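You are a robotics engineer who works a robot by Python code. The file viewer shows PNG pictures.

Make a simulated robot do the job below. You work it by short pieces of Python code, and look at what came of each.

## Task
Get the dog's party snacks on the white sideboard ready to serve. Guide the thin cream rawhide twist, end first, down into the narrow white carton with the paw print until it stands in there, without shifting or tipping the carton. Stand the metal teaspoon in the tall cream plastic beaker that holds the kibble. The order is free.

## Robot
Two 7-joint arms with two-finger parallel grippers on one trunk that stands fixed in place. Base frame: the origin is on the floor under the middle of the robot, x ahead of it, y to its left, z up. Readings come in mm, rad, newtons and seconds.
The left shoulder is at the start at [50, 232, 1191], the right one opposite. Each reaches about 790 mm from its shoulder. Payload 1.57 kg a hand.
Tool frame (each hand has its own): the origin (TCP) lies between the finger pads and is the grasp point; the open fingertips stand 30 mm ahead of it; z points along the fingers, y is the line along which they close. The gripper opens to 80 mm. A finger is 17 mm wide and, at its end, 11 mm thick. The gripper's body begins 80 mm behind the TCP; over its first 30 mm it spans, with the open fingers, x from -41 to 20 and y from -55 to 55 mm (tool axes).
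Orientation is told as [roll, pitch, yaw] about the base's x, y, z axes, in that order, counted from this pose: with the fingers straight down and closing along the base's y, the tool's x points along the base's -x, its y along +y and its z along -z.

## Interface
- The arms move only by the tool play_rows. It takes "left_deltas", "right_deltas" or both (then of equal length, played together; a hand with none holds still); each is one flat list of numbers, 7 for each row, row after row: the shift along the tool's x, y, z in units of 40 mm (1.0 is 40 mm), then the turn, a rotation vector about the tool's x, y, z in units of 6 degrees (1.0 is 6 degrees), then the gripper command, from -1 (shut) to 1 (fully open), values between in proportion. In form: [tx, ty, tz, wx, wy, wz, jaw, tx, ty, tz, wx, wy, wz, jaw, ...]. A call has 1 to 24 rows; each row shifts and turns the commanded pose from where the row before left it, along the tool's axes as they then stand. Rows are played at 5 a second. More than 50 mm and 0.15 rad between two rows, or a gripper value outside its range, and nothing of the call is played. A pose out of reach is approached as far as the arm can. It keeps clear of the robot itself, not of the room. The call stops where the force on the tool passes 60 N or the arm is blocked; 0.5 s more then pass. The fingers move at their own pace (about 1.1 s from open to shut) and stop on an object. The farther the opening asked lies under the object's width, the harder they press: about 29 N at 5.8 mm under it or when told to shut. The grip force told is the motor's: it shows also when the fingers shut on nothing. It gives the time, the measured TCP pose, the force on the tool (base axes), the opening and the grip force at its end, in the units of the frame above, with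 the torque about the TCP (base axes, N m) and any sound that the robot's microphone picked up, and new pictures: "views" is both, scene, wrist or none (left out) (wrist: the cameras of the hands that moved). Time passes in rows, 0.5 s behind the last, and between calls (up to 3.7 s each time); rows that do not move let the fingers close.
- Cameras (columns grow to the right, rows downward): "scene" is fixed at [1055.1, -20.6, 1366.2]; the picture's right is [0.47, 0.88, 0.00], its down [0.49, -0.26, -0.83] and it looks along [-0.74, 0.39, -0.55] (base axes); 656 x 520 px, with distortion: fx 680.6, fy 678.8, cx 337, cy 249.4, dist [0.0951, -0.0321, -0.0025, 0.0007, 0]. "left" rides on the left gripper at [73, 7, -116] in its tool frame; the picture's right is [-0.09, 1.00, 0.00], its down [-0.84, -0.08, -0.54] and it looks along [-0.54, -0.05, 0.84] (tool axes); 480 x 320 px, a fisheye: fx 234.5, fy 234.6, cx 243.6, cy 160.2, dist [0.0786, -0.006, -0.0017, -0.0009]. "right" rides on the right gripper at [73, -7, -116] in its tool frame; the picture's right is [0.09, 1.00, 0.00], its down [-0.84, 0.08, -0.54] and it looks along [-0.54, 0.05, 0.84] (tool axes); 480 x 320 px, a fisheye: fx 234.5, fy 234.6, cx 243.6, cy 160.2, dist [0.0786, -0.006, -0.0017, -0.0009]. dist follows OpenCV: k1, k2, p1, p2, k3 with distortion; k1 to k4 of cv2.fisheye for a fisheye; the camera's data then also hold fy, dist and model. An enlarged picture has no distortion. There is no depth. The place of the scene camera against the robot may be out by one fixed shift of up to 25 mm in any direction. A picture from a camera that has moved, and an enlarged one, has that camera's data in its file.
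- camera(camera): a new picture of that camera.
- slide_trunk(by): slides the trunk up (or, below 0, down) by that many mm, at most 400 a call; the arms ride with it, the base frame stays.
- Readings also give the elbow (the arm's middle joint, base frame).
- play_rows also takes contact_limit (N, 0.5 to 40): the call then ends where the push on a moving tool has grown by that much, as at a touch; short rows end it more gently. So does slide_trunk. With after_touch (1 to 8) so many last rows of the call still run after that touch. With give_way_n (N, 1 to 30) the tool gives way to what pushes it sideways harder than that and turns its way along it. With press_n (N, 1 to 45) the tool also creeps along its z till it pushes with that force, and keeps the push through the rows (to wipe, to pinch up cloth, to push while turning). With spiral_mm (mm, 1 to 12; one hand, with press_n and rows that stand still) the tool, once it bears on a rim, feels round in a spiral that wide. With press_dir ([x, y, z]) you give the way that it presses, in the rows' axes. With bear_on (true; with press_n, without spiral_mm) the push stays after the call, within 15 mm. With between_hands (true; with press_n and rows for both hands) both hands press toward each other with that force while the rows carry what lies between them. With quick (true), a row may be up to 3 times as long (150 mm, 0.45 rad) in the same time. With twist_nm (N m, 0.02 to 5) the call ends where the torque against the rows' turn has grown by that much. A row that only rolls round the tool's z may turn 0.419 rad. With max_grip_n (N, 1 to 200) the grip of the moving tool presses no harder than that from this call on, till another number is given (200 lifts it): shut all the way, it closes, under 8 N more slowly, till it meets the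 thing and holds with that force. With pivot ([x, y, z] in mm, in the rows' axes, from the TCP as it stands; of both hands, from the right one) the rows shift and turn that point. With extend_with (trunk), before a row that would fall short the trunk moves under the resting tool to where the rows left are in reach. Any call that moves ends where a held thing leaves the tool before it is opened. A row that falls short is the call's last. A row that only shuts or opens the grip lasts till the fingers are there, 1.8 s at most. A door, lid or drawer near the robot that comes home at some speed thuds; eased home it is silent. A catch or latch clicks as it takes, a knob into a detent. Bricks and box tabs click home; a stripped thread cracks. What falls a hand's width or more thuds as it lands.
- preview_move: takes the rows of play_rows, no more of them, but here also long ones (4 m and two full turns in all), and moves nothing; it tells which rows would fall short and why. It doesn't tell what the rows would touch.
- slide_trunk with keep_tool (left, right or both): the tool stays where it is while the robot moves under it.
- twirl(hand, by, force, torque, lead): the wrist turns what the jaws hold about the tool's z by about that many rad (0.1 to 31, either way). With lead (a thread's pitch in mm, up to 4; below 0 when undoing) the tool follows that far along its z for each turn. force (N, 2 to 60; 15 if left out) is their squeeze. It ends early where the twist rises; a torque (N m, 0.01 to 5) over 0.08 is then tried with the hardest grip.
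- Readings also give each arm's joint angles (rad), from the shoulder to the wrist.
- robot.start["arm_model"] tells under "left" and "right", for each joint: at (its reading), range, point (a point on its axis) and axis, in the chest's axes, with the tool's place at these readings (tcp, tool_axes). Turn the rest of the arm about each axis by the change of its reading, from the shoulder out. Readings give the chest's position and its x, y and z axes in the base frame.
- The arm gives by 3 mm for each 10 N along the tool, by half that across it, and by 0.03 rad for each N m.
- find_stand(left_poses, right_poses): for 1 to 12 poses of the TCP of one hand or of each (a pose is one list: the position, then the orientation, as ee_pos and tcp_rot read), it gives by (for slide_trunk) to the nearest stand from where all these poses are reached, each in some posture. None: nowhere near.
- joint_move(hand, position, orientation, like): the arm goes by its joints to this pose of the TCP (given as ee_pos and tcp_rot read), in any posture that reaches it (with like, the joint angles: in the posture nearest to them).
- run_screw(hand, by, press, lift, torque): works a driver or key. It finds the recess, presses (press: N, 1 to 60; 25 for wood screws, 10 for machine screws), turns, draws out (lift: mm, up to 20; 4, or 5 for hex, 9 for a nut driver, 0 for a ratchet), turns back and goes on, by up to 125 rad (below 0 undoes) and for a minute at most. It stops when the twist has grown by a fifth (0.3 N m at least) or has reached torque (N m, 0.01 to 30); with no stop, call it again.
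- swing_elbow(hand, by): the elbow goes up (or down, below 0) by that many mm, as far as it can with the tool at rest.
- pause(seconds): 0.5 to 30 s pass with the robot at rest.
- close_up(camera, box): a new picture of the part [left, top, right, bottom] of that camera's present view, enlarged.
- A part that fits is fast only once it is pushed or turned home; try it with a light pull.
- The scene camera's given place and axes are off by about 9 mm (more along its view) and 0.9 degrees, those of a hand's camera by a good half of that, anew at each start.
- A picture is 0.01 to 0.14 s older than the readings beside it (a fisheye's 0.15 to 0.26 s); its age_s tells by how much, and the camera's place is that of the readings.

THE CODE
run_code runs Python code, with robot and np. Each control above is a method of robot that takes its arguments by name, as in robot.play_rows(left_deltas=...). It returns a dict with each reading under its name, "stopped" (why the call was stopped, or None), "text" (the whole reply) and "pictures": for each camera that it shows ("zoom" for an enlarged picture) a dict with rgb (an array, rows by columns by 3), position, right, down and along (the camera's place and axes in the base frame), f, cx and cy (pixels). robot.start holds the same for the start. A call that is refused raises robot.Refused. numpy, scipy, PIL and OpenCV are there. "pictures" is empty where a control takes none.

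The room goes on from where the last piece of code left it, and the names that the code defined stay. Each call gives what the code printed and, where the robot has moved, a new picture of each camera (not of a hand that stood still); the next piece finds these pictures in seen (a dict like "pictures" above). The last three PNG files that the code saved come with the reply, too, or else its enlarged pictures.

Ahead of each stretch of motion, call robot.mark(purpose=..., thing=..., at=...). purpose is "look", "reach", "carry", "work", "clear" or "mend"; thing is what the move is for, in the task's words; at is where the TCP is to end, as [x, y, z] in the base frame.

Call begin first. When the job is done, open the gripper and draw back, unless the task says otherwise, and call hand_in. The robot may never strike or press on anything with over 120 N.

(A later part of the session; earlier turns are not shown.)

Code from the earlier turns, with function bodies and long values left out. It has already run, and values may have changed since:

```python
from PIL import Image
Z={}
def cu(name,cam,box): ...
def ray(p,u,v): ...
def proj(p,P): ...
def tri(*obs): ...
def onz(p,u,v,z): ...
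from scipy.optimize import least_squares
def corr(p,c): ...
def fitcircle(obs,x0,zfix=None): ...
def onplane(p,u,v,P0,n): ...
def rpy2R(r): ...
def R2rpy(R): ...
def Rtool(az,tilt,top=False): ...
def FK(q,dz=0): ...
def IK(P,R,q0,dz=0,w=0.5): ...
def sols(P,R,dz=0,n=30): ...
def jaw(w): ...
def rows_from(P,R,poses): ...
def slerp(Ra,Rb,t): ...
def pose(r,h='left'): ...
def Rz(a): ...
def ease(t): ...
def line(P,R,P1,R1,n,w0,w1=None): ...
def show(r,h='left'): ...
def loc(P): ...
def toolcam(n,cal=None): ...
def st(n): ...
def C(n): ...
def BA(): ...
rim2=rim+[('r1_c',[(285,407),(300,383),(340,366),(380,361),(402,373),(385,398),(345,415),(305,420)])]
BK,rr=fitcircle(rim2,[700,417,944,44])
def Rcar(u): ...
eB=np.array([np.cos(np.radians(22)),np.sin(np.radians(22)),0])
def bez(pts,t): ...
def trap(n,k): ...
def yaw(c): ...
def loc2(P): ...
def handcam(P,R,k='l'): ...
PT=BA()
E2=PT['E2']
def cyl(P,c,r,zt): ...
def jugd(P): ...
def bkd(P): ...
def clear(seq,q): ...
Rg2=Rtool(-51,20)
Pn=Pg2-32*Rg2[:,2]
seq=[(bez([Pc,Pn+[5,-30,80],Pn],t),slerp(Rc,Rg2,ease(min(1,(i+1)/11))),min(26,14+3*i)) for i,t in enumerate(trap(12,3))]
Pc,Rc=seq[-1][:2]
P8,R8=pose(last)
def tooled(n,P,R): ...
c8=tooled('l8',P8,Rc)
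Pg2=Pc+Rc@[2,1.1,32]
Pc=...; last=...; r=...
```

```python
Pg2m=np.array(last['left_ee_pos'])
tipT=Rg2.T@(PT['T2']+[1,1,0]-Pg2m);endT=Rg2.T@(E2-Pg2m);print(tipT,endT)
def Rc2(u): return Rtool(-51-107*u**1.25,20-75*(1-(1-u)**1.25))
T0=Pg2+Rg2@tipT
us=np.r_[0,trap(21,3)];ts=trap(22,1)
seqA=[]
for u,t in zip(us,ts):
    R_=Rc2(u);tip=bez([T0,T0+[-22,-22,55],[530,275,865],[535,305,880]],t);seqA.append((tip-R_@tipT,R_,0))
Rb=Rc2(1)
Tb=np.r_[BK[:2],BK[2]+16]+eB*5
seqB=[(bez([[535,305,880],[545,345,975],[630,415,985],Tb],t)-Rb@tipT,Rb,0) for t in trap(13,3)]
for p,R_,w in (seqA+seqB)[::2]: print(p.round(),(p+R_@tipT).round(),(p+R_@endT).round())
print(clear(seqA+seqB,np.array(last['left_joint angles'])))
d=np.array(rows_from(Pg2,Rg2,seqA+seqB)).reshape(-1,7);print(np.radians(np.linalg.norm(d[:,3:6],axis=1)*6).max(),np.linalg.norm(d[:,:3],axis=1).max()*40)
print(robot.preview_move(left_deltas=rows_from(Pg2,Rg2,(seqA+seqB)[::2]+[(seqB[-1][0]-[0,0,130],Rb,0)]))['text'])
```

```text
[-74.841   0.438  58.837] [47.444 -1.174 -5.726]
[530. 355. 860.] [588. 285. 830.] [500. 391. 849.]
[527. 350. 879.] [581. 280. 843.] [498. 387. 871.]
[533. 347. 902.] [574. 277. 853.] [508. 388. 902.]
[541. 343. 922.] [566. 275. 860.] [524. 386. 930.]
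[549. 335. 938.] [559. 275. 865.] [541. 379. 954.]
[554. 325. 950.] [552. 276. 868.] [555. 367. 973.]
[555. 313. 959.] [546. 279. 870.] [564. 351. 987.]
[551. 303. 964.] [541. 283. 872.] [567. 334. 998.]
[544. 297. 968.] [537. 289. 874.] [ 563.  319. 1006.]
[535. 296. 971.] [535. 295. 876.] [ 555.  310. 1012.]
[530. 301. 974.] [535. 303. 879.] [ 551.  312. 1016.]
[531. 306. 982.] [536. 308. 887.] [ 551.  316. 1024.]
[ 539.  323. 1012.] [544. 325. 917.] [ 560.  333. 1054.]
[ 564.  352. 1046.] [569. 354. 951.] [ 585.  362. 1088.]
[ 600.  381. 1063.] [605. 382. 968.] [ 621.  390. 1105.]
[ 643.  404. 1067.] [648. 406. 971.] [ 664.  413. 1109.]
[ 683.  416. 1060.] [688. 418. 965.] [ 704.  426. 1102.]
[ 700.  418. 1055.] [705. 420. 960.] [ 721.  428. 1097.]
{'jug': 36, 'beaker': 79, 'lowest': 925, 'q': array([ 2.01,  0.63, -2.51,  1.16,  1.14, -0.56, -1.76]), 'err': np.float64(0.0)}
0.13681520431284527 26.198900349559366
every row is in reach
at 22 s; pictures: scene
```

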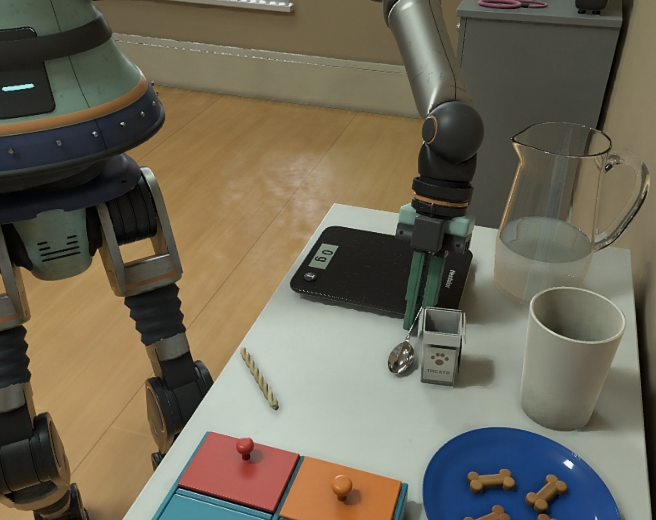

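```python
robot.mark(purpose='carry',thing='metal teaspoon',at=(seqB[-1][0]-[0,0,112]).tolist())
r=robot.play_rows(left_deltas=rows_from(Pg2,Rg2,seqA));show(r);last=r
Pc,Rc=seqA[-1][:2]
z=cu('s10','scene',[320,175,460,340]);print(proj(C('s10'),[Pc+Rc@tipT,Pc+Rc@endT]))
z=cu('l10','left',[200,100,300,200])
```

```text
t 26.8 stopped None {'left_ee_pos': [530.3, 302.2, 973.3], 'left_tcp_rot': [-0.005, 0.958, -2.765], 'left_force': [-0.7, 0.6, 0.3], 'left_moment': [0.02, -0.01, 0.03], 'left_grip_width': 6.1, 'left_gripper_force': 14.7, 'left_joint angles': [1.749, 0.942, -2.135, 2.051, 0.443, -1.271, -1.267], 'left_elbow': [235.7, 461.5, 1214.4], "left joints allow a turn about the tool's z of": [1.92, -5.934], 'chest position': [-0.8, -0.8, 1190.5]}
s10 3.15 times; it has an f, cx and cy of its own (521, 656, 3)
[[314.011 408.824]
 [377.234  93.595]]
l10 4.66 times; it has an f, cx and cy of its own (480, 480, 3)
at 27 s; pictures: scene, left, 088_zoom.png, 089_zoom.png
```

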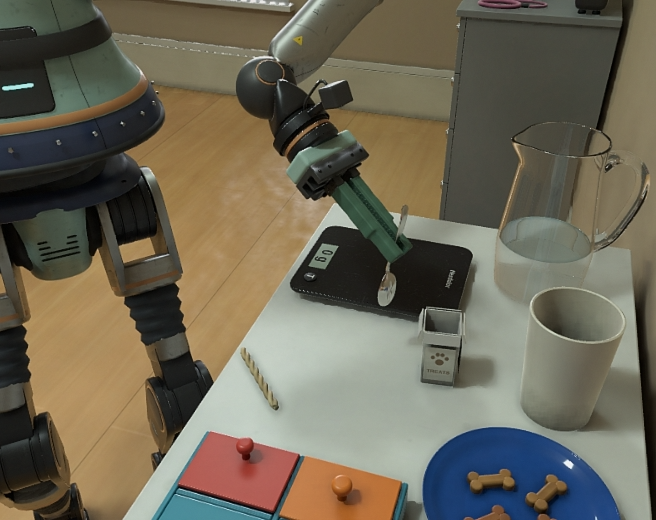

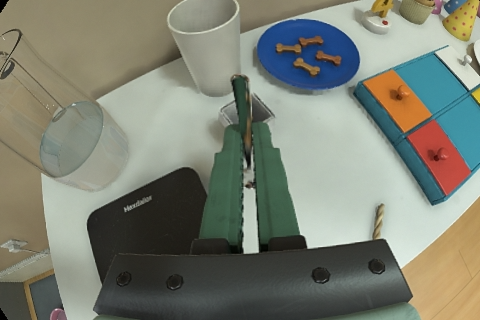

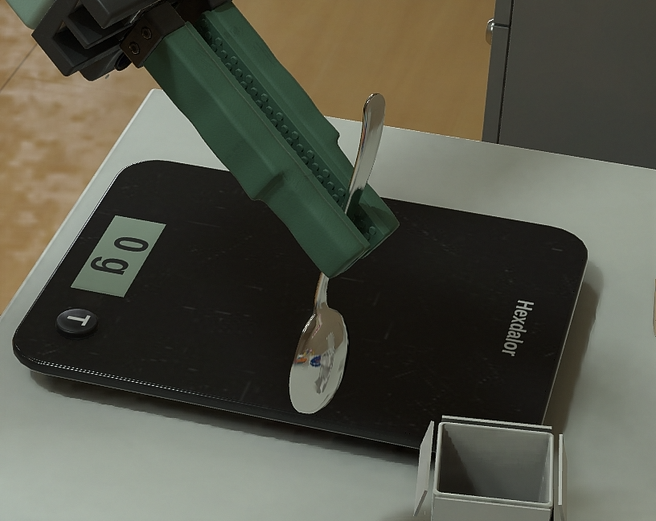

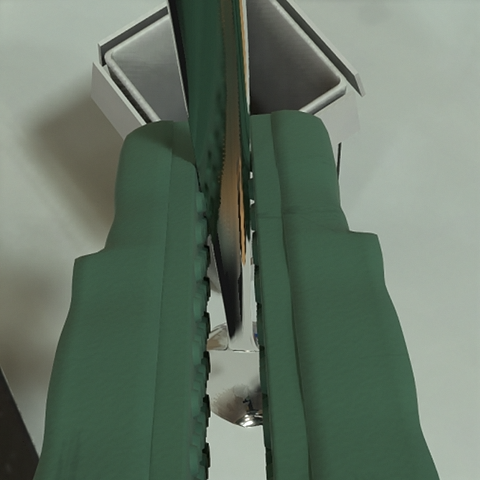

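```python
r=robot.play_rows(left_deltas=rows_from(Pc,Rc,seqB));show(r);last=r
Pc,Rc=seqB[-1][:2];print(Pc)
z=cu('s11','scene',[490,170,656,370]);print(proj(C('s11'),[Pc+Rc@tipT,Pc+Rc@endT]))
z=cu('l11','left',[185,115,315,245])
z=cu('r11','right',[410,205,480,290]);print(proj(C('r11'),[Pc+Rc@tipT]))
```

```text
t 29.8 stopped None {'left_ee_pos': [700.2, 417.9, 1053.8], 'left_tcp_rot': [0.004, 0.961, -2.754], 'left_force': [0.5, 1.1, -0.5], 'left_moment': [0.0, 0.03, 0.02], 'left_grip_width': 6.1, 'left_gripper_force': 14.8, 'left_joint angles': [1.796, 0.773, -2.047, 1.168, 0.949, -0.745, -1.937], 'left_elbow': [270.2, 424.5, 1231.0], "left joints allow a turn about the tool's z of": [1.222, -6.283], 'chest position': [-0.7, -0.8, 1190.9]}
[ 700.386  418.406 1055.253]
s11 2.62 times; it has an f, cx and cy of its own (521, 656, 3)
[[411.722 345.8  ]
 [550.891  25.687]]
l11 3.49 times; it has an f, cx and cy of its own (480, 480, 3)
r11 2.68 times; it has an f, cx and cy of its own (480, 480, 3)
[[211.309 196.94 ]]
at 30 s; pictures: scene, left, 092_zoom.png, 093_zoom.png, 094_zoom.png
```

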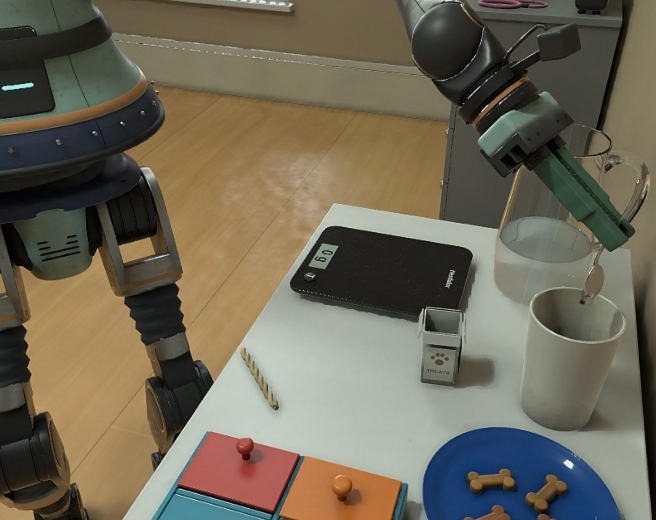

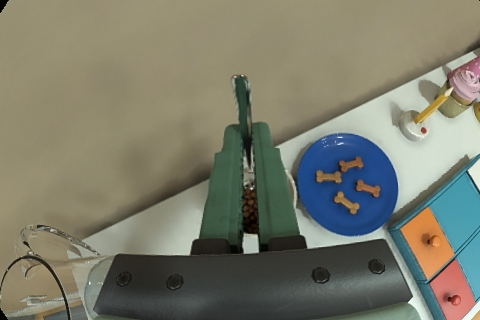

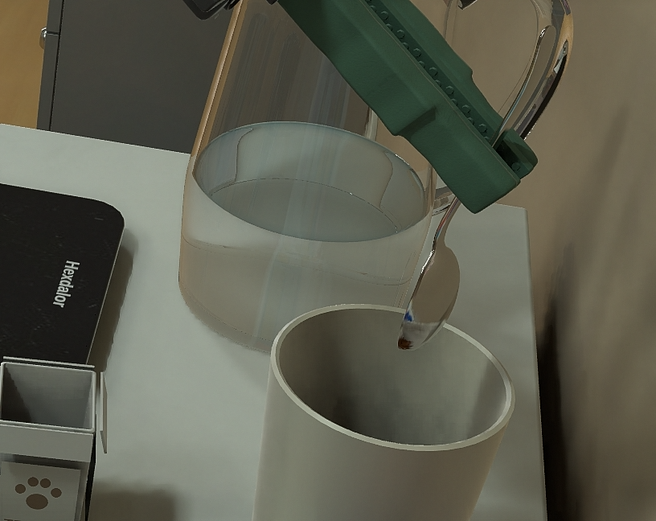

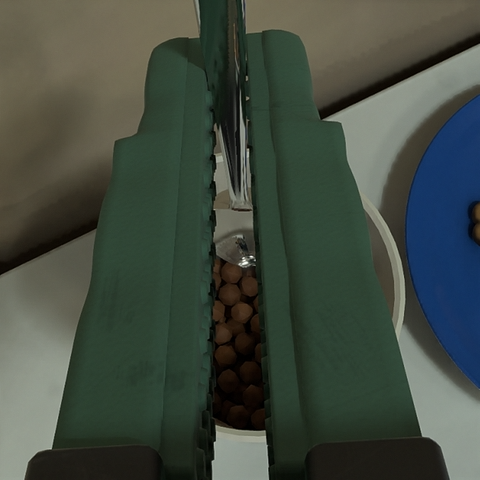

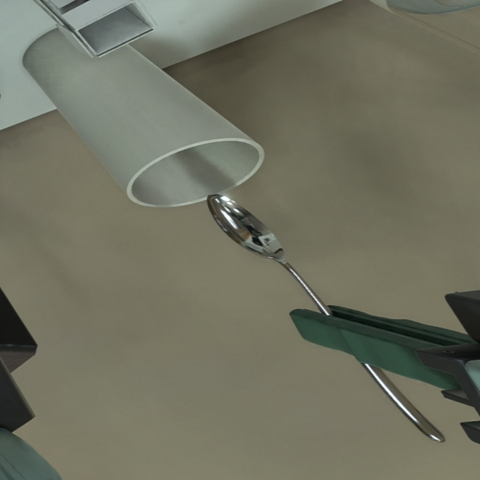

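```python
P11,R11=pose(last)
BK,rr=fitcircle(rim2,[700,417,944,44]);print(BK)
tp=tri((C('s11'),404,350),(C('r11'),210,195));print(tp,P11+Rc@tipT)
tipT=Rc.T@(tp[0]-P11);print(tipT)
nB=np.array([-eB[1],eB[0],0]);B0=np.r_[BK[:2],0]
def locB(P): return np.round([(P-B0)@eB,(P-B0)@nB,P[2]],1)
print('tip',locB(tp[0]),'tcp',locB(P11))
c11=tooled('l11',P11,Rc)
print([(locB(onz(c11,*q,944.3)),np.linalg.norm(locB(onz(c11,*q,944.3))[:2]).round(1)) for q in [(245,442),(405,290),(365,198),(396,345),(217,157)]])
o,d=ray(C('l6_b'),160,285)
for t in range(415,445,5): print(locB(o+d*t))
def fingerpts(w):
    out=[]
    for z in np.arange(-80,30.1,2):
        th=11 if z>-2 else 17
        for x in(-8.5,8.5):
            for sg in(-1,1): out.append([x,sg*(w/2+.8+th),z])
    return np.array(out)
def bclear(P,R,w):
    Q=P+fingerpts(w)@R.T;rad=np.linalg.norm(Q[:,:2]-BK[:2],axis=1);rin=41.5-(944.3-Q[:,2])*8/124
    d=np.where(Q[:,2]<944.3,rin-rad,np.hypot(Q[:,2]-944.3,np.maximum(0,abs(rad-42.7)-1.3)))
    return d.min()
for tilt in (55,48,42):
  R_=Rtool(22,tilt,True)
  for zt in (870,855,845,835,825):
    best=max((bclear(B0+eB*a+[0,0,zt]-R_@(tipT*[1,0,1]),R_,14).round(1),a) for a in range(-25,25))
    print(tilt,zt,best)
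```

```text
[701.1 418.  945.   44.1]
(array([704.3, 418.1, 959. ]), [0.7, 0.7]) [705.25  419.467 958.747]
[-75.432   1.35   57.55 ]
tip [  3.   -1.1 959. ] tcp [  -0.9    0.2 1053.8]
[(array([-41. ,   5.5, 944.3]), np.float64(41.4)), (array([ -2. , -43.7, 944.3]), np.float64(43.7)), (array([ 27. , -35.7, 944.3]), np.float64(44.8)), (array([-17.5, -39. , 944.3]), np.float64(42.7)), (array([ 44.4,   8.5, 944.3]), np.float64(45.2))]
[ 23.9  -2.1 888.9]
[ 27.5  -1.9 885.5]
[ 31.2  -1.8 882.1]
[ 34.9  -1.6 878.8]
[ 38.5  -1.5 875.4]
[ 42.2  -1.4 872. ]
55 870 (np.float64(18.1), -7)
55 855 (np.float64(10.4), -2)
55 845 (np.float64(5.8), 3)
55 835 (np.float64(1.1), 8)
55 825 (np.float64(-4.7), 14)
48 870 (np.float64(18.1), -20)
48 855 (np.float64(11.5), -13)
48 845 (np.float64(7.7), -9)
48 835 (np.float64(3.7), -5)
48 825 (np.float64(-0.4), -1)
42 870 (np.float64(14.9), -25)
42 855 (np.float64(11.9), -23)
42 845 (np.float64(8.8), -19)
42 835 (np.float64(5.6), -16)
42 825 (np.float64(1.8), -13)
at 30 s; pictures: none, as the robot has not moved
```

```python
def tcp_for_tip(a,z,R_): return B0+eB*a+[0,0,z]-R_@(tipT*[1,0,1])
Pa=tcp_for_tip(2,888,Rc);Pe=tcp_for_tip(2,847,Rc)
robot.mark(purpose='carry',thing='metal teaspoon',at=Pe.tolist())
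r=robot.play_rows(left_deltas=rows_from(Pc,Rc,line(Pc,Rc,Pa,Rc,6,0)));show(r);last=r
if r['stopped'] is None:
    r=robot.play_rows(left_deltas=rows_from(Pa,Rc,[(Pa+(Pe-Pa)*i/14,Rc,0) for i in range(1,15)]),contact_limit=2.0);show(r);last=r
    Pc=Pe if r['stopped'] is None else pose(r)[0]
P,R=pose(last);print('tip',locB(P+R@tipT))
z=cu('s12','scene',[490,230,656,440]);print(proj(C('s12'),[P+R@endT]))
z=cu('l12','left',[165,85,335,255])
```

```text
t 31.3 stopped None {'left_ee_pos': [699.0, 416.9, 979.3], 'left_tcp_rot': [0.004, 0.961, -2.754], 'left_force': [-0.6, -0.4, 0.2], 'left_moment': [-0.01, 0.0, -0.02], 'left_grip_width': 6.1, 'left_gripper_force': 14.9, 'left_joint angles': [1.656, 0.738, -2.084, 1.121, 0.789, -0.651, -1.745], 'left_elbow': [281.7, 415.3, 1199.7], "left joints allow a turn about the tool's z of": [1.396, -6.283], 'chest position': [-0.2, -0.4, 1190.4]}
t 34.5 stopped None {'left_ee_pos': [700.5, 416.8, 941.1], 'left_tcp_rot': [0.002, 0.961, -2.754], 'left_force': [0.1, -0.2, 1.2], 'left_moment': [0.03, 0.03, 0.01], 'left_grip_width': 6.1, 'left_gripper_force': 14.9, 'left_joint angles': [1.56, 0.703, -2.072, 1.051, 0.712, -0.602, -1.67], 'left_elbow': [284.8, 410.6, 1177.1], "left joints allow a turn about the tool's z of": [1.571, -6.283], 'chest position': [-0.4, -0.4, 1190.4]}
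tip [  3.   -2.3 846.3]
s12 2.50 times; it has an f, cx and cy of its own (521, 656, 3)
[[478.073 149.828]]
l12 2.61 times; it has an f, cx and cy of its own (480, 480, 3)
at 35 s; pictures: scene, left, 098_zoom.png, 099_zoom.png
```

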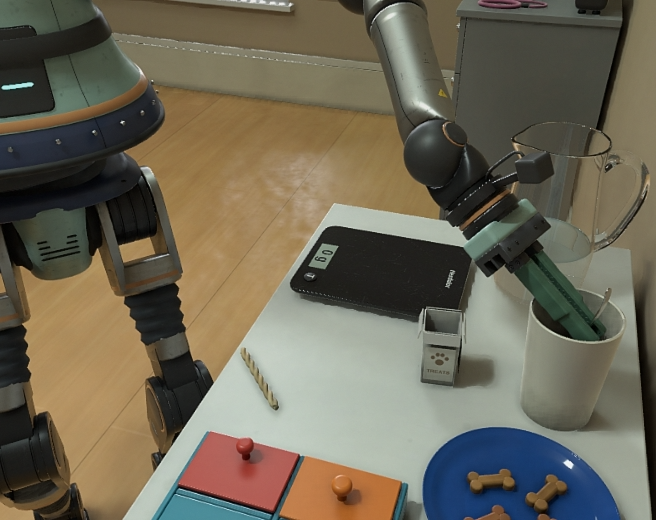

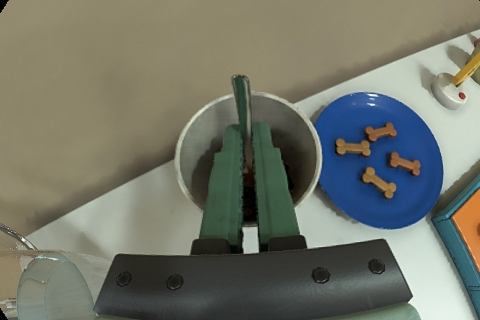

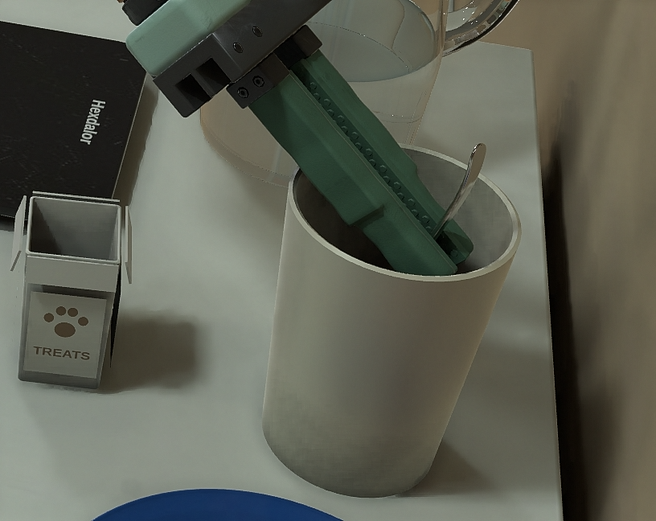

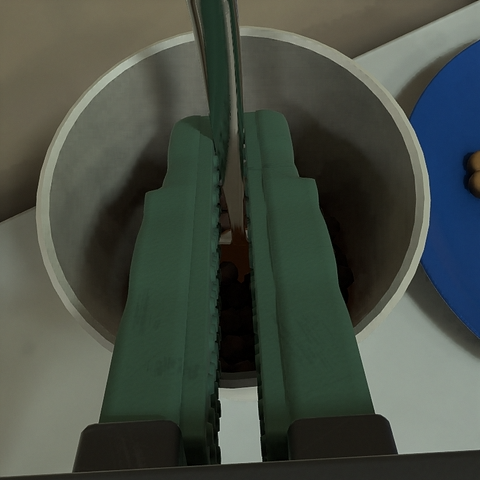

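```python
P12,R12=pose(last);c12=tooled('l12',P12,Rc)
pts=[(36,205),(50,148),(95,82),(160,41),(265,27),(330,47),(395,102),(431,200),(420,262),(380,319),(240,387),(90,337),(50,282)]
Q=np.array([locB(onz(c12,*q,944.8)) for q in pts])
o=least_squares(lambda x:np.linalg.norm(Q[:,:2]-x[:2],axis=1)-x[2],[0,0,44]);print(o.x,o.fun.round(1))
def fingerpts(w):
    out=[]
    for z in np.arange(-80,30.1,2):
        th=11 if z>0 else 15
        for x,dy in((-8.5,-2.5),(8.5,-2.5),(-6,0),(6,0)):
            for sg in(-1,1): out.append([x,sg*(w/2+.8+th+dy),z])
    return np.array(out)
for tilt in (48,45,42,39):
  R_=Rtool(22,tilt,True)
  for zt in (830,827,824):
    best=max((bclear(tcp_for_tip(a,zt,R_),R_,12.5).round(1),a) for a in range(-25,25))
    print(tilt,zt,best,IK(tcp_for_tip(best[1],zt,R_),R_,np.array(last['left_joint angles']))[0].round(2))
print(locB(P12),locB(Pc))
```

```text
[ 1.486 -0.26  43.611] [ 0.1 -0.3 -0.1 -0.1  0.2  0.1 -0.2  0.3  0.3 -0.6 -0.1  0.3  0.3]
48 830 (np.float64(3.5), -4) [ 1.52  0.64 -2.03  0.88  1.04 -0.59 -2.  ]
48 827 (np.float64(2.1), -3) [ 1.51  0.63 -2.02  0.86  1.04 -0.58 -2.01]
48 824 (np.float64(0.9), -1) [ 1.5   0.62 -2.02  0.84  1.05 -0.57 -2.02]
45 830 (np.float64(4.6), -9) [ 1.5   0.62 -1.96  0.82  1.15 -0.63 -2.15]
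45 827 (np.float64(3.6), -8) [ 1.49  0.62 -1.95  0.81  1.15 -0.62 -2.16]
45 824 (np.float64(2.5), -7) [ 1.48  0.61 -1.95  0.79  1.16 -0.61 -2.17]
42 830 (np.float64(5.9), -15) [ 1.48  0.61 -1.89  0.77  1.23 -0.68 -2.28]
42 827 (np.float64(4.8), -14) [ 1.47  0.6  -1.88  0.75  1.23 -0.67 -2.29]
42 824 (np.float64(3.7), -13) [ 1.46  0.59 -1.87  0.73  1.23 -0.67 -2.3 ]
39 830 (np.float64(7.0), -20) [ 1.45  0.58 -1.81  0.69  1.29 -0.73 -2.41]
39 827 (np.float64(5.9), -19) [ 1.44  0.57 -1.8   0.67  1.3  -0.73 -2.42]
39 824 (np.float64(4.8), -18) [ 1.43  0.56 -1.79  0.65  1.3  -0.72 -2.44]
[ -1.   -0.9 941.1] [ -1.9  -0.  941.8]
at 35 s; pictures: none, as the robot has not moved
```

```python
seq=[]
for t in trap(7,1):
    R_=Rtool(22,55-11*t,True);seq.append((tcp_for_tip(2-10.7*t,847-22*t,R_)+nB*0.5*t,R_,0))
print([round(bclear(p,R_,6.1),1) for p,R_,w in seq])
robot.mark(purpose='carry',thing='metal teaspoon',at=seq[-1][0].tolist())
r=robot.play_rows(left_deltas=rows_from(Pc,Rc,seq)+[0,0,0,0,0,0,-1]*2,contact_limit=1.8);show(r);last=r
Pc,Rc=seq[-1][:2] if r['stopped'] is None else pose(r)
P,R=pose(last);print('tip',locB(P+R@tipT),Pc)
z=cu('s13','scene',[490,230,656,440]);print(proj(C('s13'),[P+R@endT]))
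z=cu('l13','left',[150,60,350,260])
z=cu('r13','right',[410,195,480,270])
```

```text
[np.float64(9.3), np.float64(8.2), np.float64(7.2), np.float64(6.3), np.float64(5.4), np.float64(4.4), np.float64(3.9)]
t 37.0 stopped stopped in row 9 (left hand): the force on the tool changed by as much as was asked; the commanded pose now lies on the row's line, as far along as the tool got {'left_ee_pos': [705.6, 417.9, 919.9], 'left_tcp_rot': [-0.005, 0.769, -2.761], 'left_force': [-0.2, 0.7, 1.8], 'left_mean force': [0.21, 0.37, 2.33], 'left_moment': [0.05, 0.05, 0.01], 'left_grip_width': 6.1, 'left_gripper_force': 15.2, 'left_joint angles': [1.518, 0.595, -2.035, 0.791, 1.239, -0.604, -2.178], 'left_elbow': [302.9, 383.9, 1169.7], "left joints allow a turn about the tool's z of": [0.873, -5.411], 'chest position': [-0.5, -0.5, 1190.4]}
tip [-10.   -2.8 826.1] [705.6 417.9 919.9]
s13 2.50 times; it has an f, cx and cy of its own (521, 656, 3)
[[494.548 220.635]]
l13 2.16 times; it has an f, cx and cy of its own (480, 480, 3)
r13 2.91 times; it has an f, cx and cy of its own (480, 480, 3)
at 37 s; pictures: scene, left, 102_zoom.png, 103_zoom.png, 104_zoom.png
```

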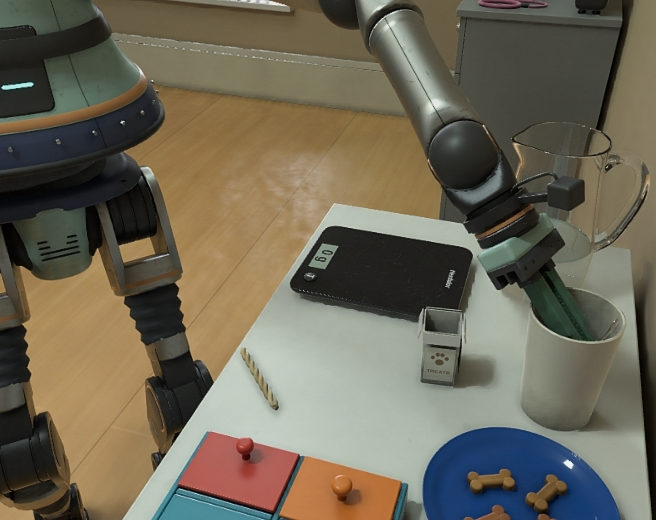

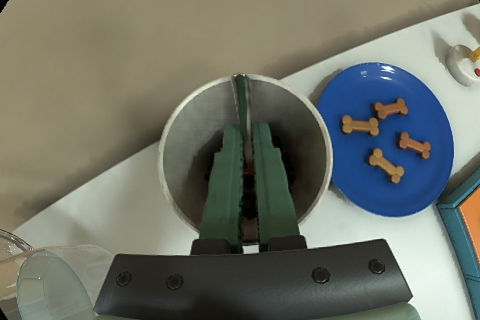

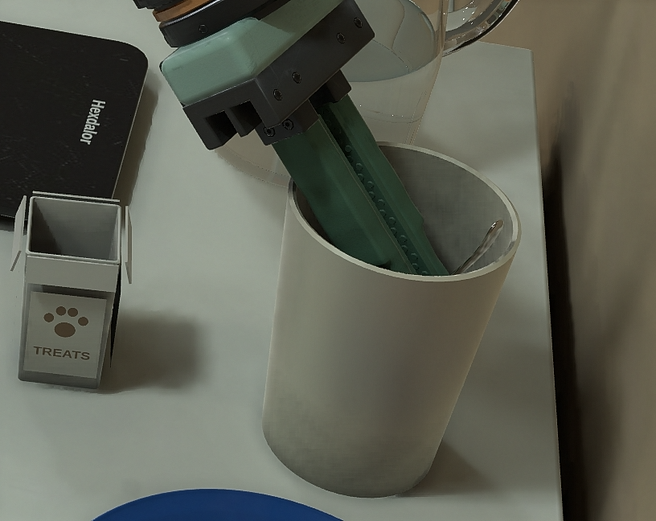

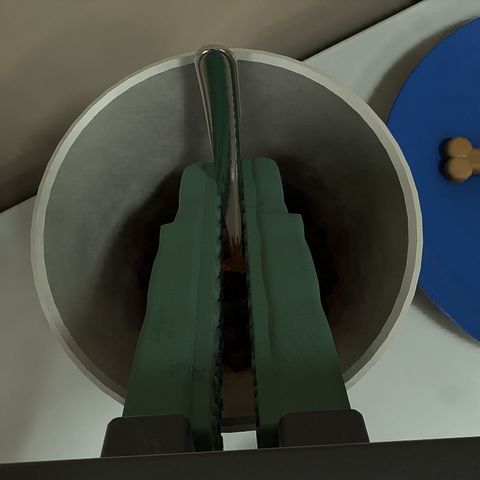

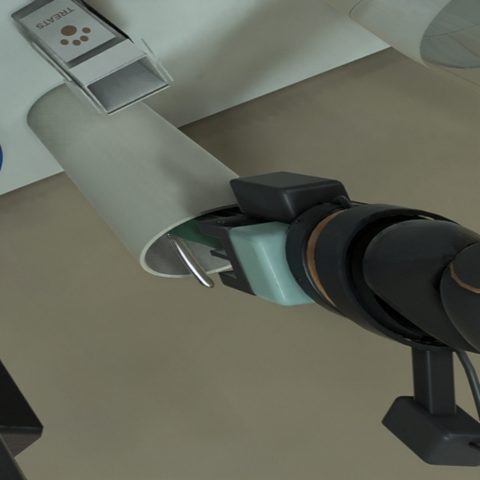

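```python
Pw=Pc+Rc@[14,0,-72]
seq=[(Pc,Rc,13)]*3+[(Pc+(Pw-Pc)*t,Rc,13 if t<0.8 else 24) for t in trap(7,3)]
print([round(bclear(p,R_,w),1) for p,R_,w in seq])
robot.mark(purpose='clear',thing='metal teaspoon',at=Pw.tolist())
r=robot.play_rows(left_deltas=rows_from(Pc,Rc,seq));show(r);last=r
Pc=Pw;print(Pc)
z=cu('s14','scene',[480,270,656,440])
z=cu('l14','left',[170,50,320,200])
z=cu('r14','right',[410,195,480,270])
```

```text
[np.float64(2.6), np.float64(2.6), np.float64(2.6), np.float64(3.3), np.float64(4.9), np.float64(7.2), np.float64(10.5), np.float64(11.5), np.float64(12.9), np.float64(13.8)]
t 39.5 stopped None {'left_ee_pos': [668.6, 405.3, 979.5], 'left_tcp_rot': [-0.003, 0.774, -2.761], 'left_force': [0.5, -0.8, -0.4], 'left_moment': [0.03, 0.0, 0.01], 'left_grip_width': 24.1, 'left_gripper_force': 0.1, 'left_joint angles': [1.714, 0.782, -2.053, 1.203, 1.077, -0.782, -1.993], 'left_elbow': [272.9, 426.8, 1214.0], "left joints allow a turn about the tool's z of": [1.047, -6.283], 'chest position': [-0.4, -0.4, 1190.4]}
[668.588 402.704 981.375]
s14 3.09 times; it has an f, cx and cy of its own (521, 656, 3)
l14 2.93 times; it has an f, cx and cy of its own (480, 480, 3)
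r14 2.91 times; it has an f, cx and cy of its own (480, 480, 3)
at 40 s; pictures: scene, left, 107_zoom.png, 108_zoom.png, 109_zoom.png
```

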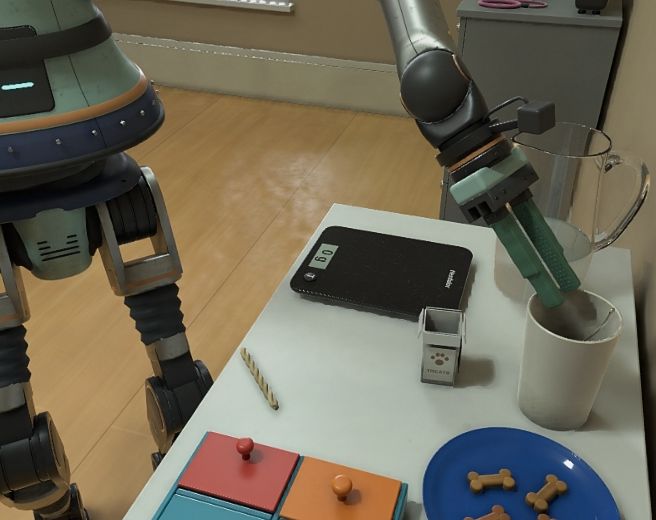

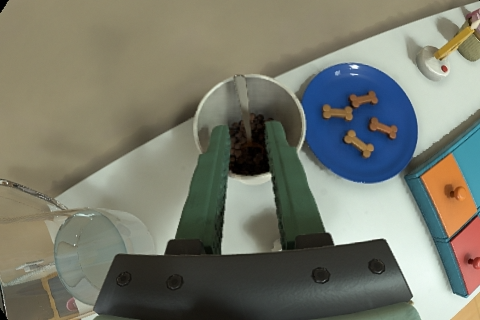

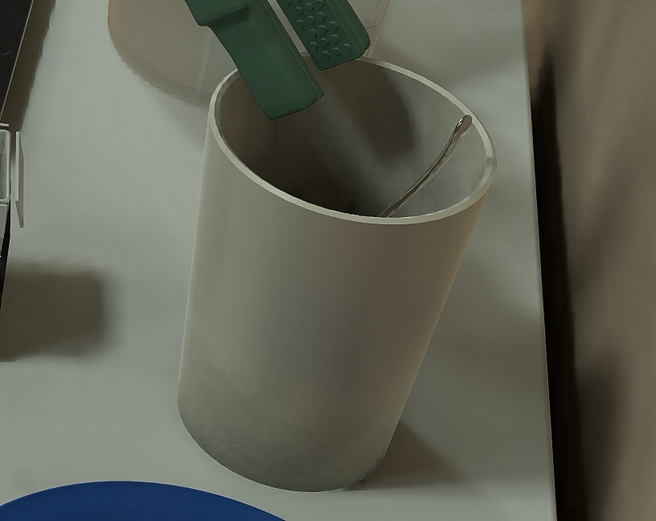

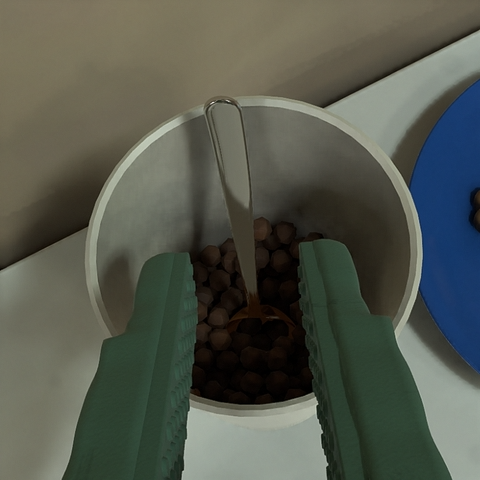

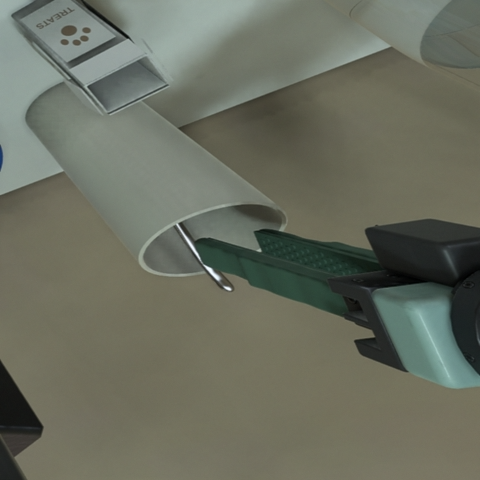

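```python
e3=tri((C('s14'),468,116),(C('r14'),234,290),(C('l14'),222,99));print(e3,locB(e3[0]))
o,d=ray(C('l14'),253,305)
ts=np.arange(150,400,.5);ds=[abs(np.linalg.norm(o+d*t-e3[0])-92.5)+(1e3 if (o+d*t)[2]>930 else 0) for t in ts];nk=o+d*ts[np.argmin(ds)]
print('neck',locB(nk),np.degrees(np.arccos((e3[0]-nk)[2]/92.5)))
cu('s14_carton','scene',[385,295,495,400])
old=np.array([onz(C('s_carton'),*q,895.8) for q in [(201,84),(381,87),(399,204),(211,200)]])
new=np.array([onz(C('s6_carton'),*q,895.8) for q in [(256,68),(435,86),(437,202),(249,183)]])
print(old.mean(0),yaw(old),new.mean(0),yaw(new))
print('base old',onz(C('s_carton'),198,449,820),onz(C('s_carton'),358,453,820),'new',onz(C('s6_carton'),233,433,820),onz(C('s6_carton'),391,450,820))
CN=new.mean(0);CO=old.mean(0);aN=yaw(new);aO=yaw(old)
eN=np.array([np.cos(np.radians(aN)),np.sin(np.radians(aN)),0]);fN=np.array([eN[1],-eN[0],0])
def locC(P): return np.round([(P-CN)@eN,(P-CN)@fN,P[2]],1)
for q in [(221,217),(238,177),(456,242),(447,197),(233,433),(391,450)]: print(q,locC(onplane(C('s6_carton'),*q,CN+fN*19,fN)))
Rk=Rtool(aN,45,True)
Pk=np.r_[CN[:2],846]-Rk@[0,0,18];print(Pk,clear([(Pk,Rk,0)],np.array(last['left_joint angles'])))
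```

```text
(array([725.7, 431.5, 964.3]), [1.7, 0.9, 2.0]) [ 27.9   3.3 964.3]
neck [ -1.6   0.2 876.9] 19.042932884176317
s14_carton 4.96 times; it has an f, cx and cy of its own (521, 656, 3)
[604.037 323.106 895.8  ] 61.0234434471473 [605.985 333.749 895.8  ] 54.387709389710906
base old [609.54  300.052 820.   ] [626.779 331.357 820.   ] new [608.821 309.815 820.   ] [629.339 338.501 820.   ]
(221, 217) [-24.8  19.  885. ]
(238, 177) [-22.   19.  896.5]
(456, 242) [ 25.   19.  884.6]
(447, 197) [ 21.9  19.  896.7]
(233, 433) [-17.9  19.  822.6]
(391, 450) [ 17.2  19.  822.7]
[598.574 323.401 858.728] {'jug': 170, 'beaker': 115, 'lowest': 883, 'q': array([ 1.48,  0.47, -2.09,  1.21,  0.86, -1.26, -1.09]), 'err': np.float64(0.0)}
at 40 s; pictures: 111_zoom.png
```

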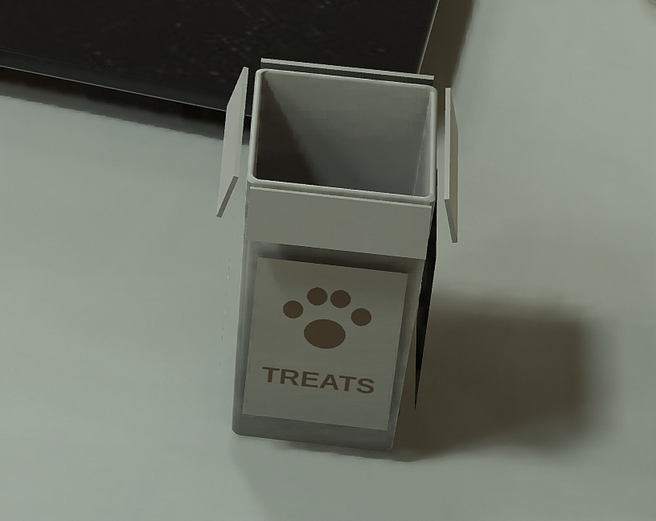

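```python
Pc=(Pc+pose(last)[0])/2
n=16
seq=[(bez([Pc,[625,375,1015],Pk-eN*30+[0,0,130],Pk-eN*15+[0,0,70],Pk],t),slerp(Rc,Rk,ease(min(1,(i+1)/9))),min(70,24+8*i)) for i,t in enumerate(trap(n,3))]
for p,R_,w in seq:
    print(p.round(),w,round(bclear(p,R_,w),1),locC(p+R_@[-8.5,w/2,30]),locC(p+R_@[-8.5,-w/2,30]))
print(clear(seq,np.array(last['left_joint angles'])))
print(robot.preview_move(left_deltas=rows_from(Pc,Rc,seq))['text'])
```

```text
[665. 402. 983.] 24 13.9 [ 96.2  26.5 955.5] [108.6   5.9 955.5]
[659. 396. 987.] 32 15.4 [ 87.1  27.2 959.7] [102.3  -0.9 959.8]
[649. 388. 992.] 40 22.3 [ 74.2  27.6 964.2] [ 90.5  -8.9 964.4]
[636. 375. 994.] 48 34.4 [ 57.5  28.2 966.9] [ 73.  -17.2 967. ]
[625. 362. 993.] 56 44.7 [ 41.9  29.9 965.9] [ 55.  -24.5 966. ]
[615. 349. 989.] 64 51.5 [ 28.3  32.3 961.7] [ 37.7 -31.  961.8]
[607. 338. 982.] 70 57.4 [ 17.   34.3 954.4] [ 21.9 -35.5 954.5]
[601. 329. 972.] 70 62.5 [  7.8  33.8 944.4] [  9.1 -36.2 944.4]
[596. 322. 959.] 70 -112.3 [  0.3  33.8 931.9] [  0.3 -36.2 931.9]
[594. 318. 944.] 70 -132.2 [ -4.8  34.2 917.3] [ -4.8 -35.8 917.3]
[593. 316. 928.] 70 -148.2 [ -7.   34.6 900.7] [ -7.  -35.4 900.7]
[593. 316. 910.] 70 -164.6 [ -6.5  34.8 882.5] [ -6.5 -35.2 882.5]
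[595. 318. 890.] 70 -178.1 [ -3.9  35.  862.9] [ -3.9 -35.  862.9]
[597. 321. 875.] 70 -176.3 [ -0.9  35.  847.4] [ -0.9 -35.  847.4]
[598. 322. 864.] 70 -174.9 [  1.3  35.  836.9] [  1.3 -35.  836.9]
[599. 323. 859.] 70 -174.2 [  2.5  35.  831.5] [  2.5 -35.  831.5]
{'jug': 79, 'beaker': 102, 'lowest': 883, 'q': array([ 1.48,  0.47, -2.11,  1.21,  0.88, -1.25, -1.08]), 'err': np.float64(0.0)}
every row is in reach
at 40 s; pictures: scene
```

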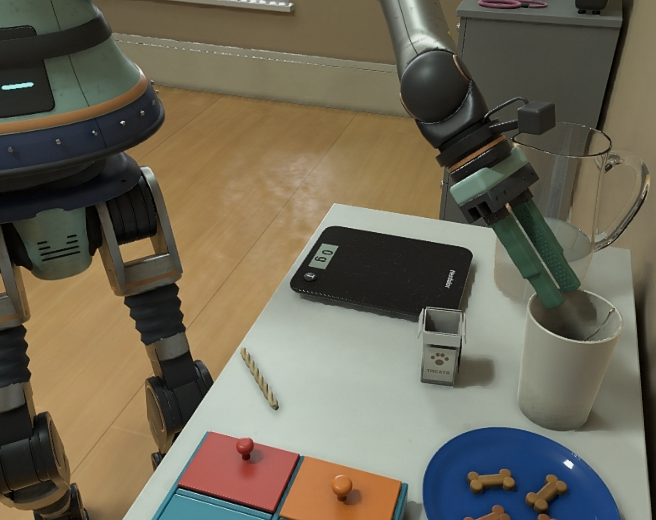

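```python
seq=[(p,R_,min(76,24+8*i)) for i,(p,R_,w) in enumerate(seq)]
robot.mark(purpose='mend',thing='narrow white carton with the paw print',at=Pk.tolist())
r=robot.play_rows(left_deltas=rows_from(Pc,Rc,seq));show(r);last=r
Pc,Rc=Pk,Rk;print(Pc,R2rpy(Rc))
z=cu('s15','scene',[385,285,495,400])
z=cu('l15','left',[160,50,340,200])
```

```text
t 44.0 stopped None {'left_ee_pos': [599.2, 320.8, 856.8], 'left_tcp_rot': [0.004, 0.786, -2.195], 'left_force': [0.0, -0.9, 0.5], 'left_moment': [0.01, 0.0, 0.04], 'left_grip_width': 75.5, 'left_gripper_force': 0.1, 'left_joint angles': [1.489, 0.463, -2.117, 1.218, 0.878, -1.246, -1.077], 'left_elbow': [316.4, 349.4, 1154.9], "left joints allow a turn about the tool's z of": [1.92, -5.061], 'chest position': [0.3, 0.2, 1189.7]}
[598.574 323.401 858.728] [ 0.     0.785 -2.192]
s15 4.53 times; it has an f, cx and cy of its own (521, 656, 3)
l15 2.41 times; it has an f, cx and cy of its own (480, 480, 3)
at 44 s; pictures: scene, left, 115_zoom.png, 116_zoom.png
```

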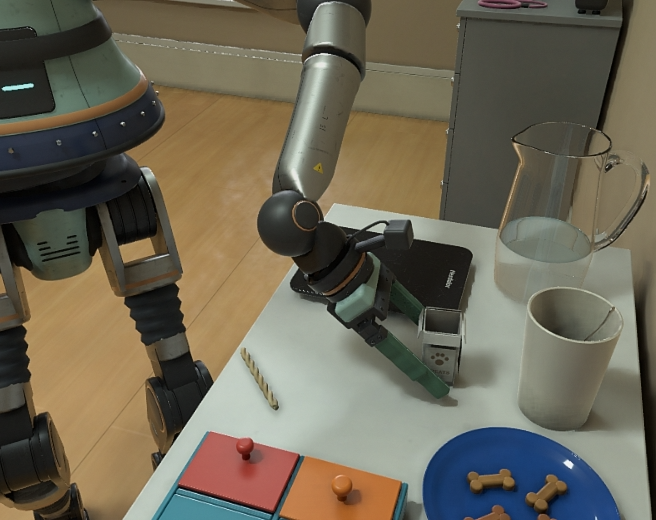

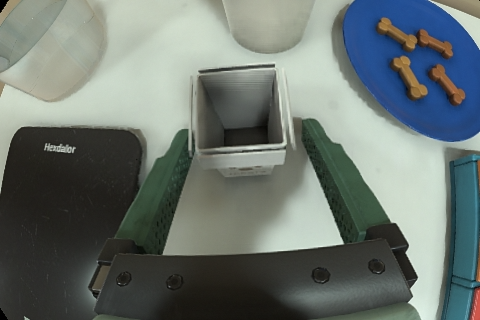

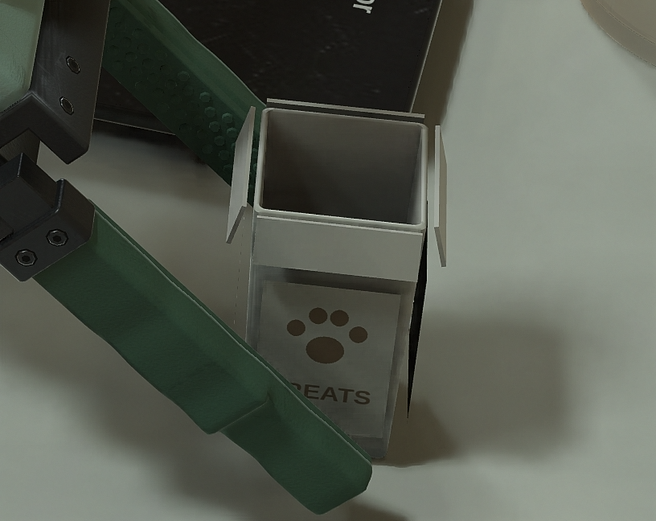

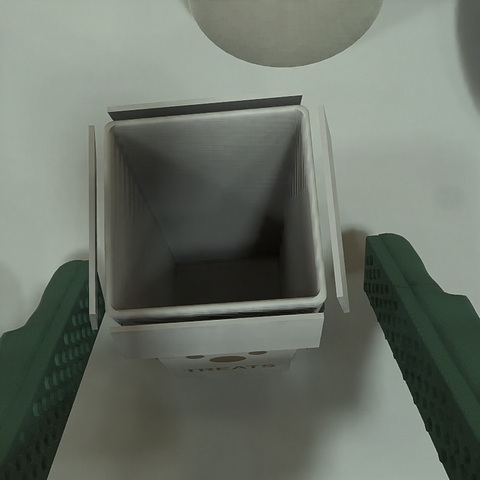

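```python
P15,R15=pose(last);c15=tooled('l15',P15,Rc)
Q=np.array([onz(c15,*q,895.8) for q in [(104,319),(103,122),(309,104),(326,306)]]);print(Q.mean(0),yaw(Q),[locC(q) for q in Q],Rc.T@(Q.mean(0)-P15))
r=robot.play_rows(left_deltas=[0,0,0,0,0,0,jaw(50),0,0,0,0,0,0,-1]+[0,0,0,0,0,0,-1]*5,max_grip_n=6);show(r);last=r
z=cu('s16_carton','scene',[385,295,495,400])
z=cu('l16','left',[160,50,340,200])
```

```text
[606.296 333.12  895.8  ] 53.23747296130385 [array([-19.5, -19.5, 895.8]), array([ 19.6, -18.7, 895.8]), array([ 19.1,  20.8, 895.8]), array([-20.5,  19.9, 895.8])] [ 37.581  -1.405 -17.573]
t 50.2 stopped None {'left_ee_pos': [599.0, 320.9, 857.0], 'left_tcp_rot': [0.004, 0.786, -2.195], 'left_force': [-0.2, 0.0, 0.6], 'left_mean force': [0.04, -0.08, -0.02], 'left_moment': [0.01, 0.0, 0.01], 'left_grip_width': 38.1, 'left_gripper_force': 6.4, 'left_joint angles': [1.489, 0.463, -2.117, 1.22, 0.878, -1.246, -1.077], 'left_elbow': [316.4, 349.4, 1154.9], "left joints allow a turn about the tool's z of": [1.92, -5.061], 'chest position': [0.2, 0.2, 1189.7]}
s16_carton 4.96 times; it has an f, cx and cy of its own (521, 656, 3)
l16 2.41 times; it has an f, cx and cy of its own (480, 480, 3)
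at 50 s; pictures: scene, left, 119_zoom.png, 120_zoom.png
```

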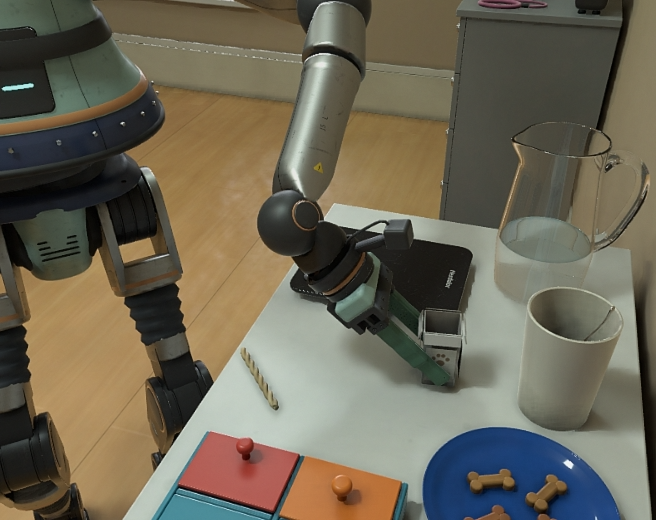

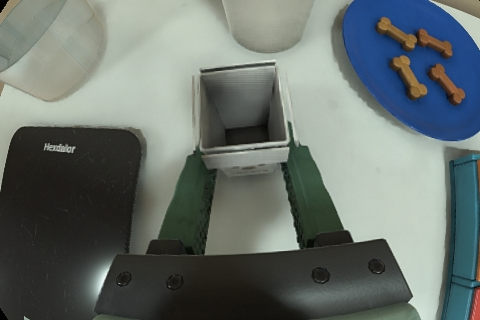

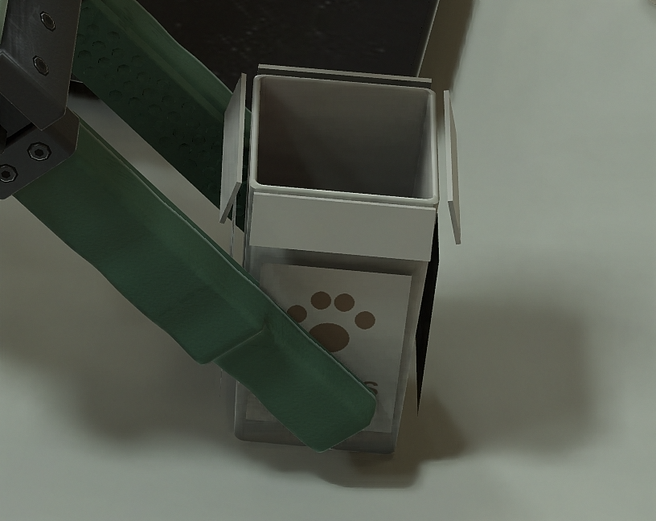

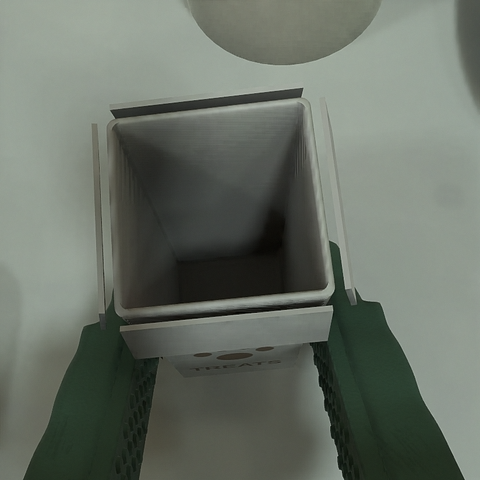

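```python
cur=np.array([onz(C('s16_carton'),*q,895.8) for q in [(253,73),(433,89),(440,205),(251,189)]]);CC=cur.mean(0);aC=yaw(cur);print(CC,aC,CO-CC,aO-aC)
seq=[]
for t in trap(7,3):
    Rr=Rz((aO-aC)*t);seq.append((CC+(CO-CC)*t+Rr@(Pc-CC)+[0,0,2.0*np.sin(np.pi*t)**0.7 if t<0.999 else 0],Rr@Rc,0))
robot.mark(purpose='mend',thing='narrow white carton with the paw print',at=seq[-1][0].tolist())
r=robot.play_rows(left_deltas=rows_from(Pc,Rc,seq+[seq[-1]]*2));show(r);last=r
Pc,Rc=seq[-1][:2];print(Pc,R2rpy(Rc))
z=cu('s17_carton','scene',[385,295,495,400])
Image.fromarray(((Z['s17_carton']['rgb'].astype(int)+Z['s_carton']['rgb'])//2).astype('uint8')).save('blend.png')
Image.fromarray(Z['s17_carton']['rgb']).save('now.png')
```

```text
[607.185 332.922 895.8  ] 55.81193764457262 [-3.148 -9.816  0.   ] 5.211505802574678
t 52.1 stopped None {'left_ee_pos': [596.4, 313.4, 858.6], 'left_tcp_rot': [0.003, 0.785, -2.105], 'left_force': [-0.4, 0.1, -0.1], 'left_mean force': [-0.13, 0.15, 0.03], 'left_moment': [-0.03, -0.02, 0.0], 'left_grip_width': 38.1, 'left_gripper_force': 6.2, 'left_joint angles': [1.475, 0.412, -2.091, 1.162, 0.922, -1.314, -1.045], 'left_elbow': [325.6, 333.1, 1149.9], "left joints allow a turn about the tool's z of": [2.094, -4.887], 'chest position': [0.2, 0.2, 1189.7]}
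[596.326 312.843 858.728] [ 0.     0.785 -2.101]
s17_carton 4.96 times; it has an f, cx and cy of its own (521, 656, 3)
at 52 s; pictures: scene, left, blend.png, now.png
```

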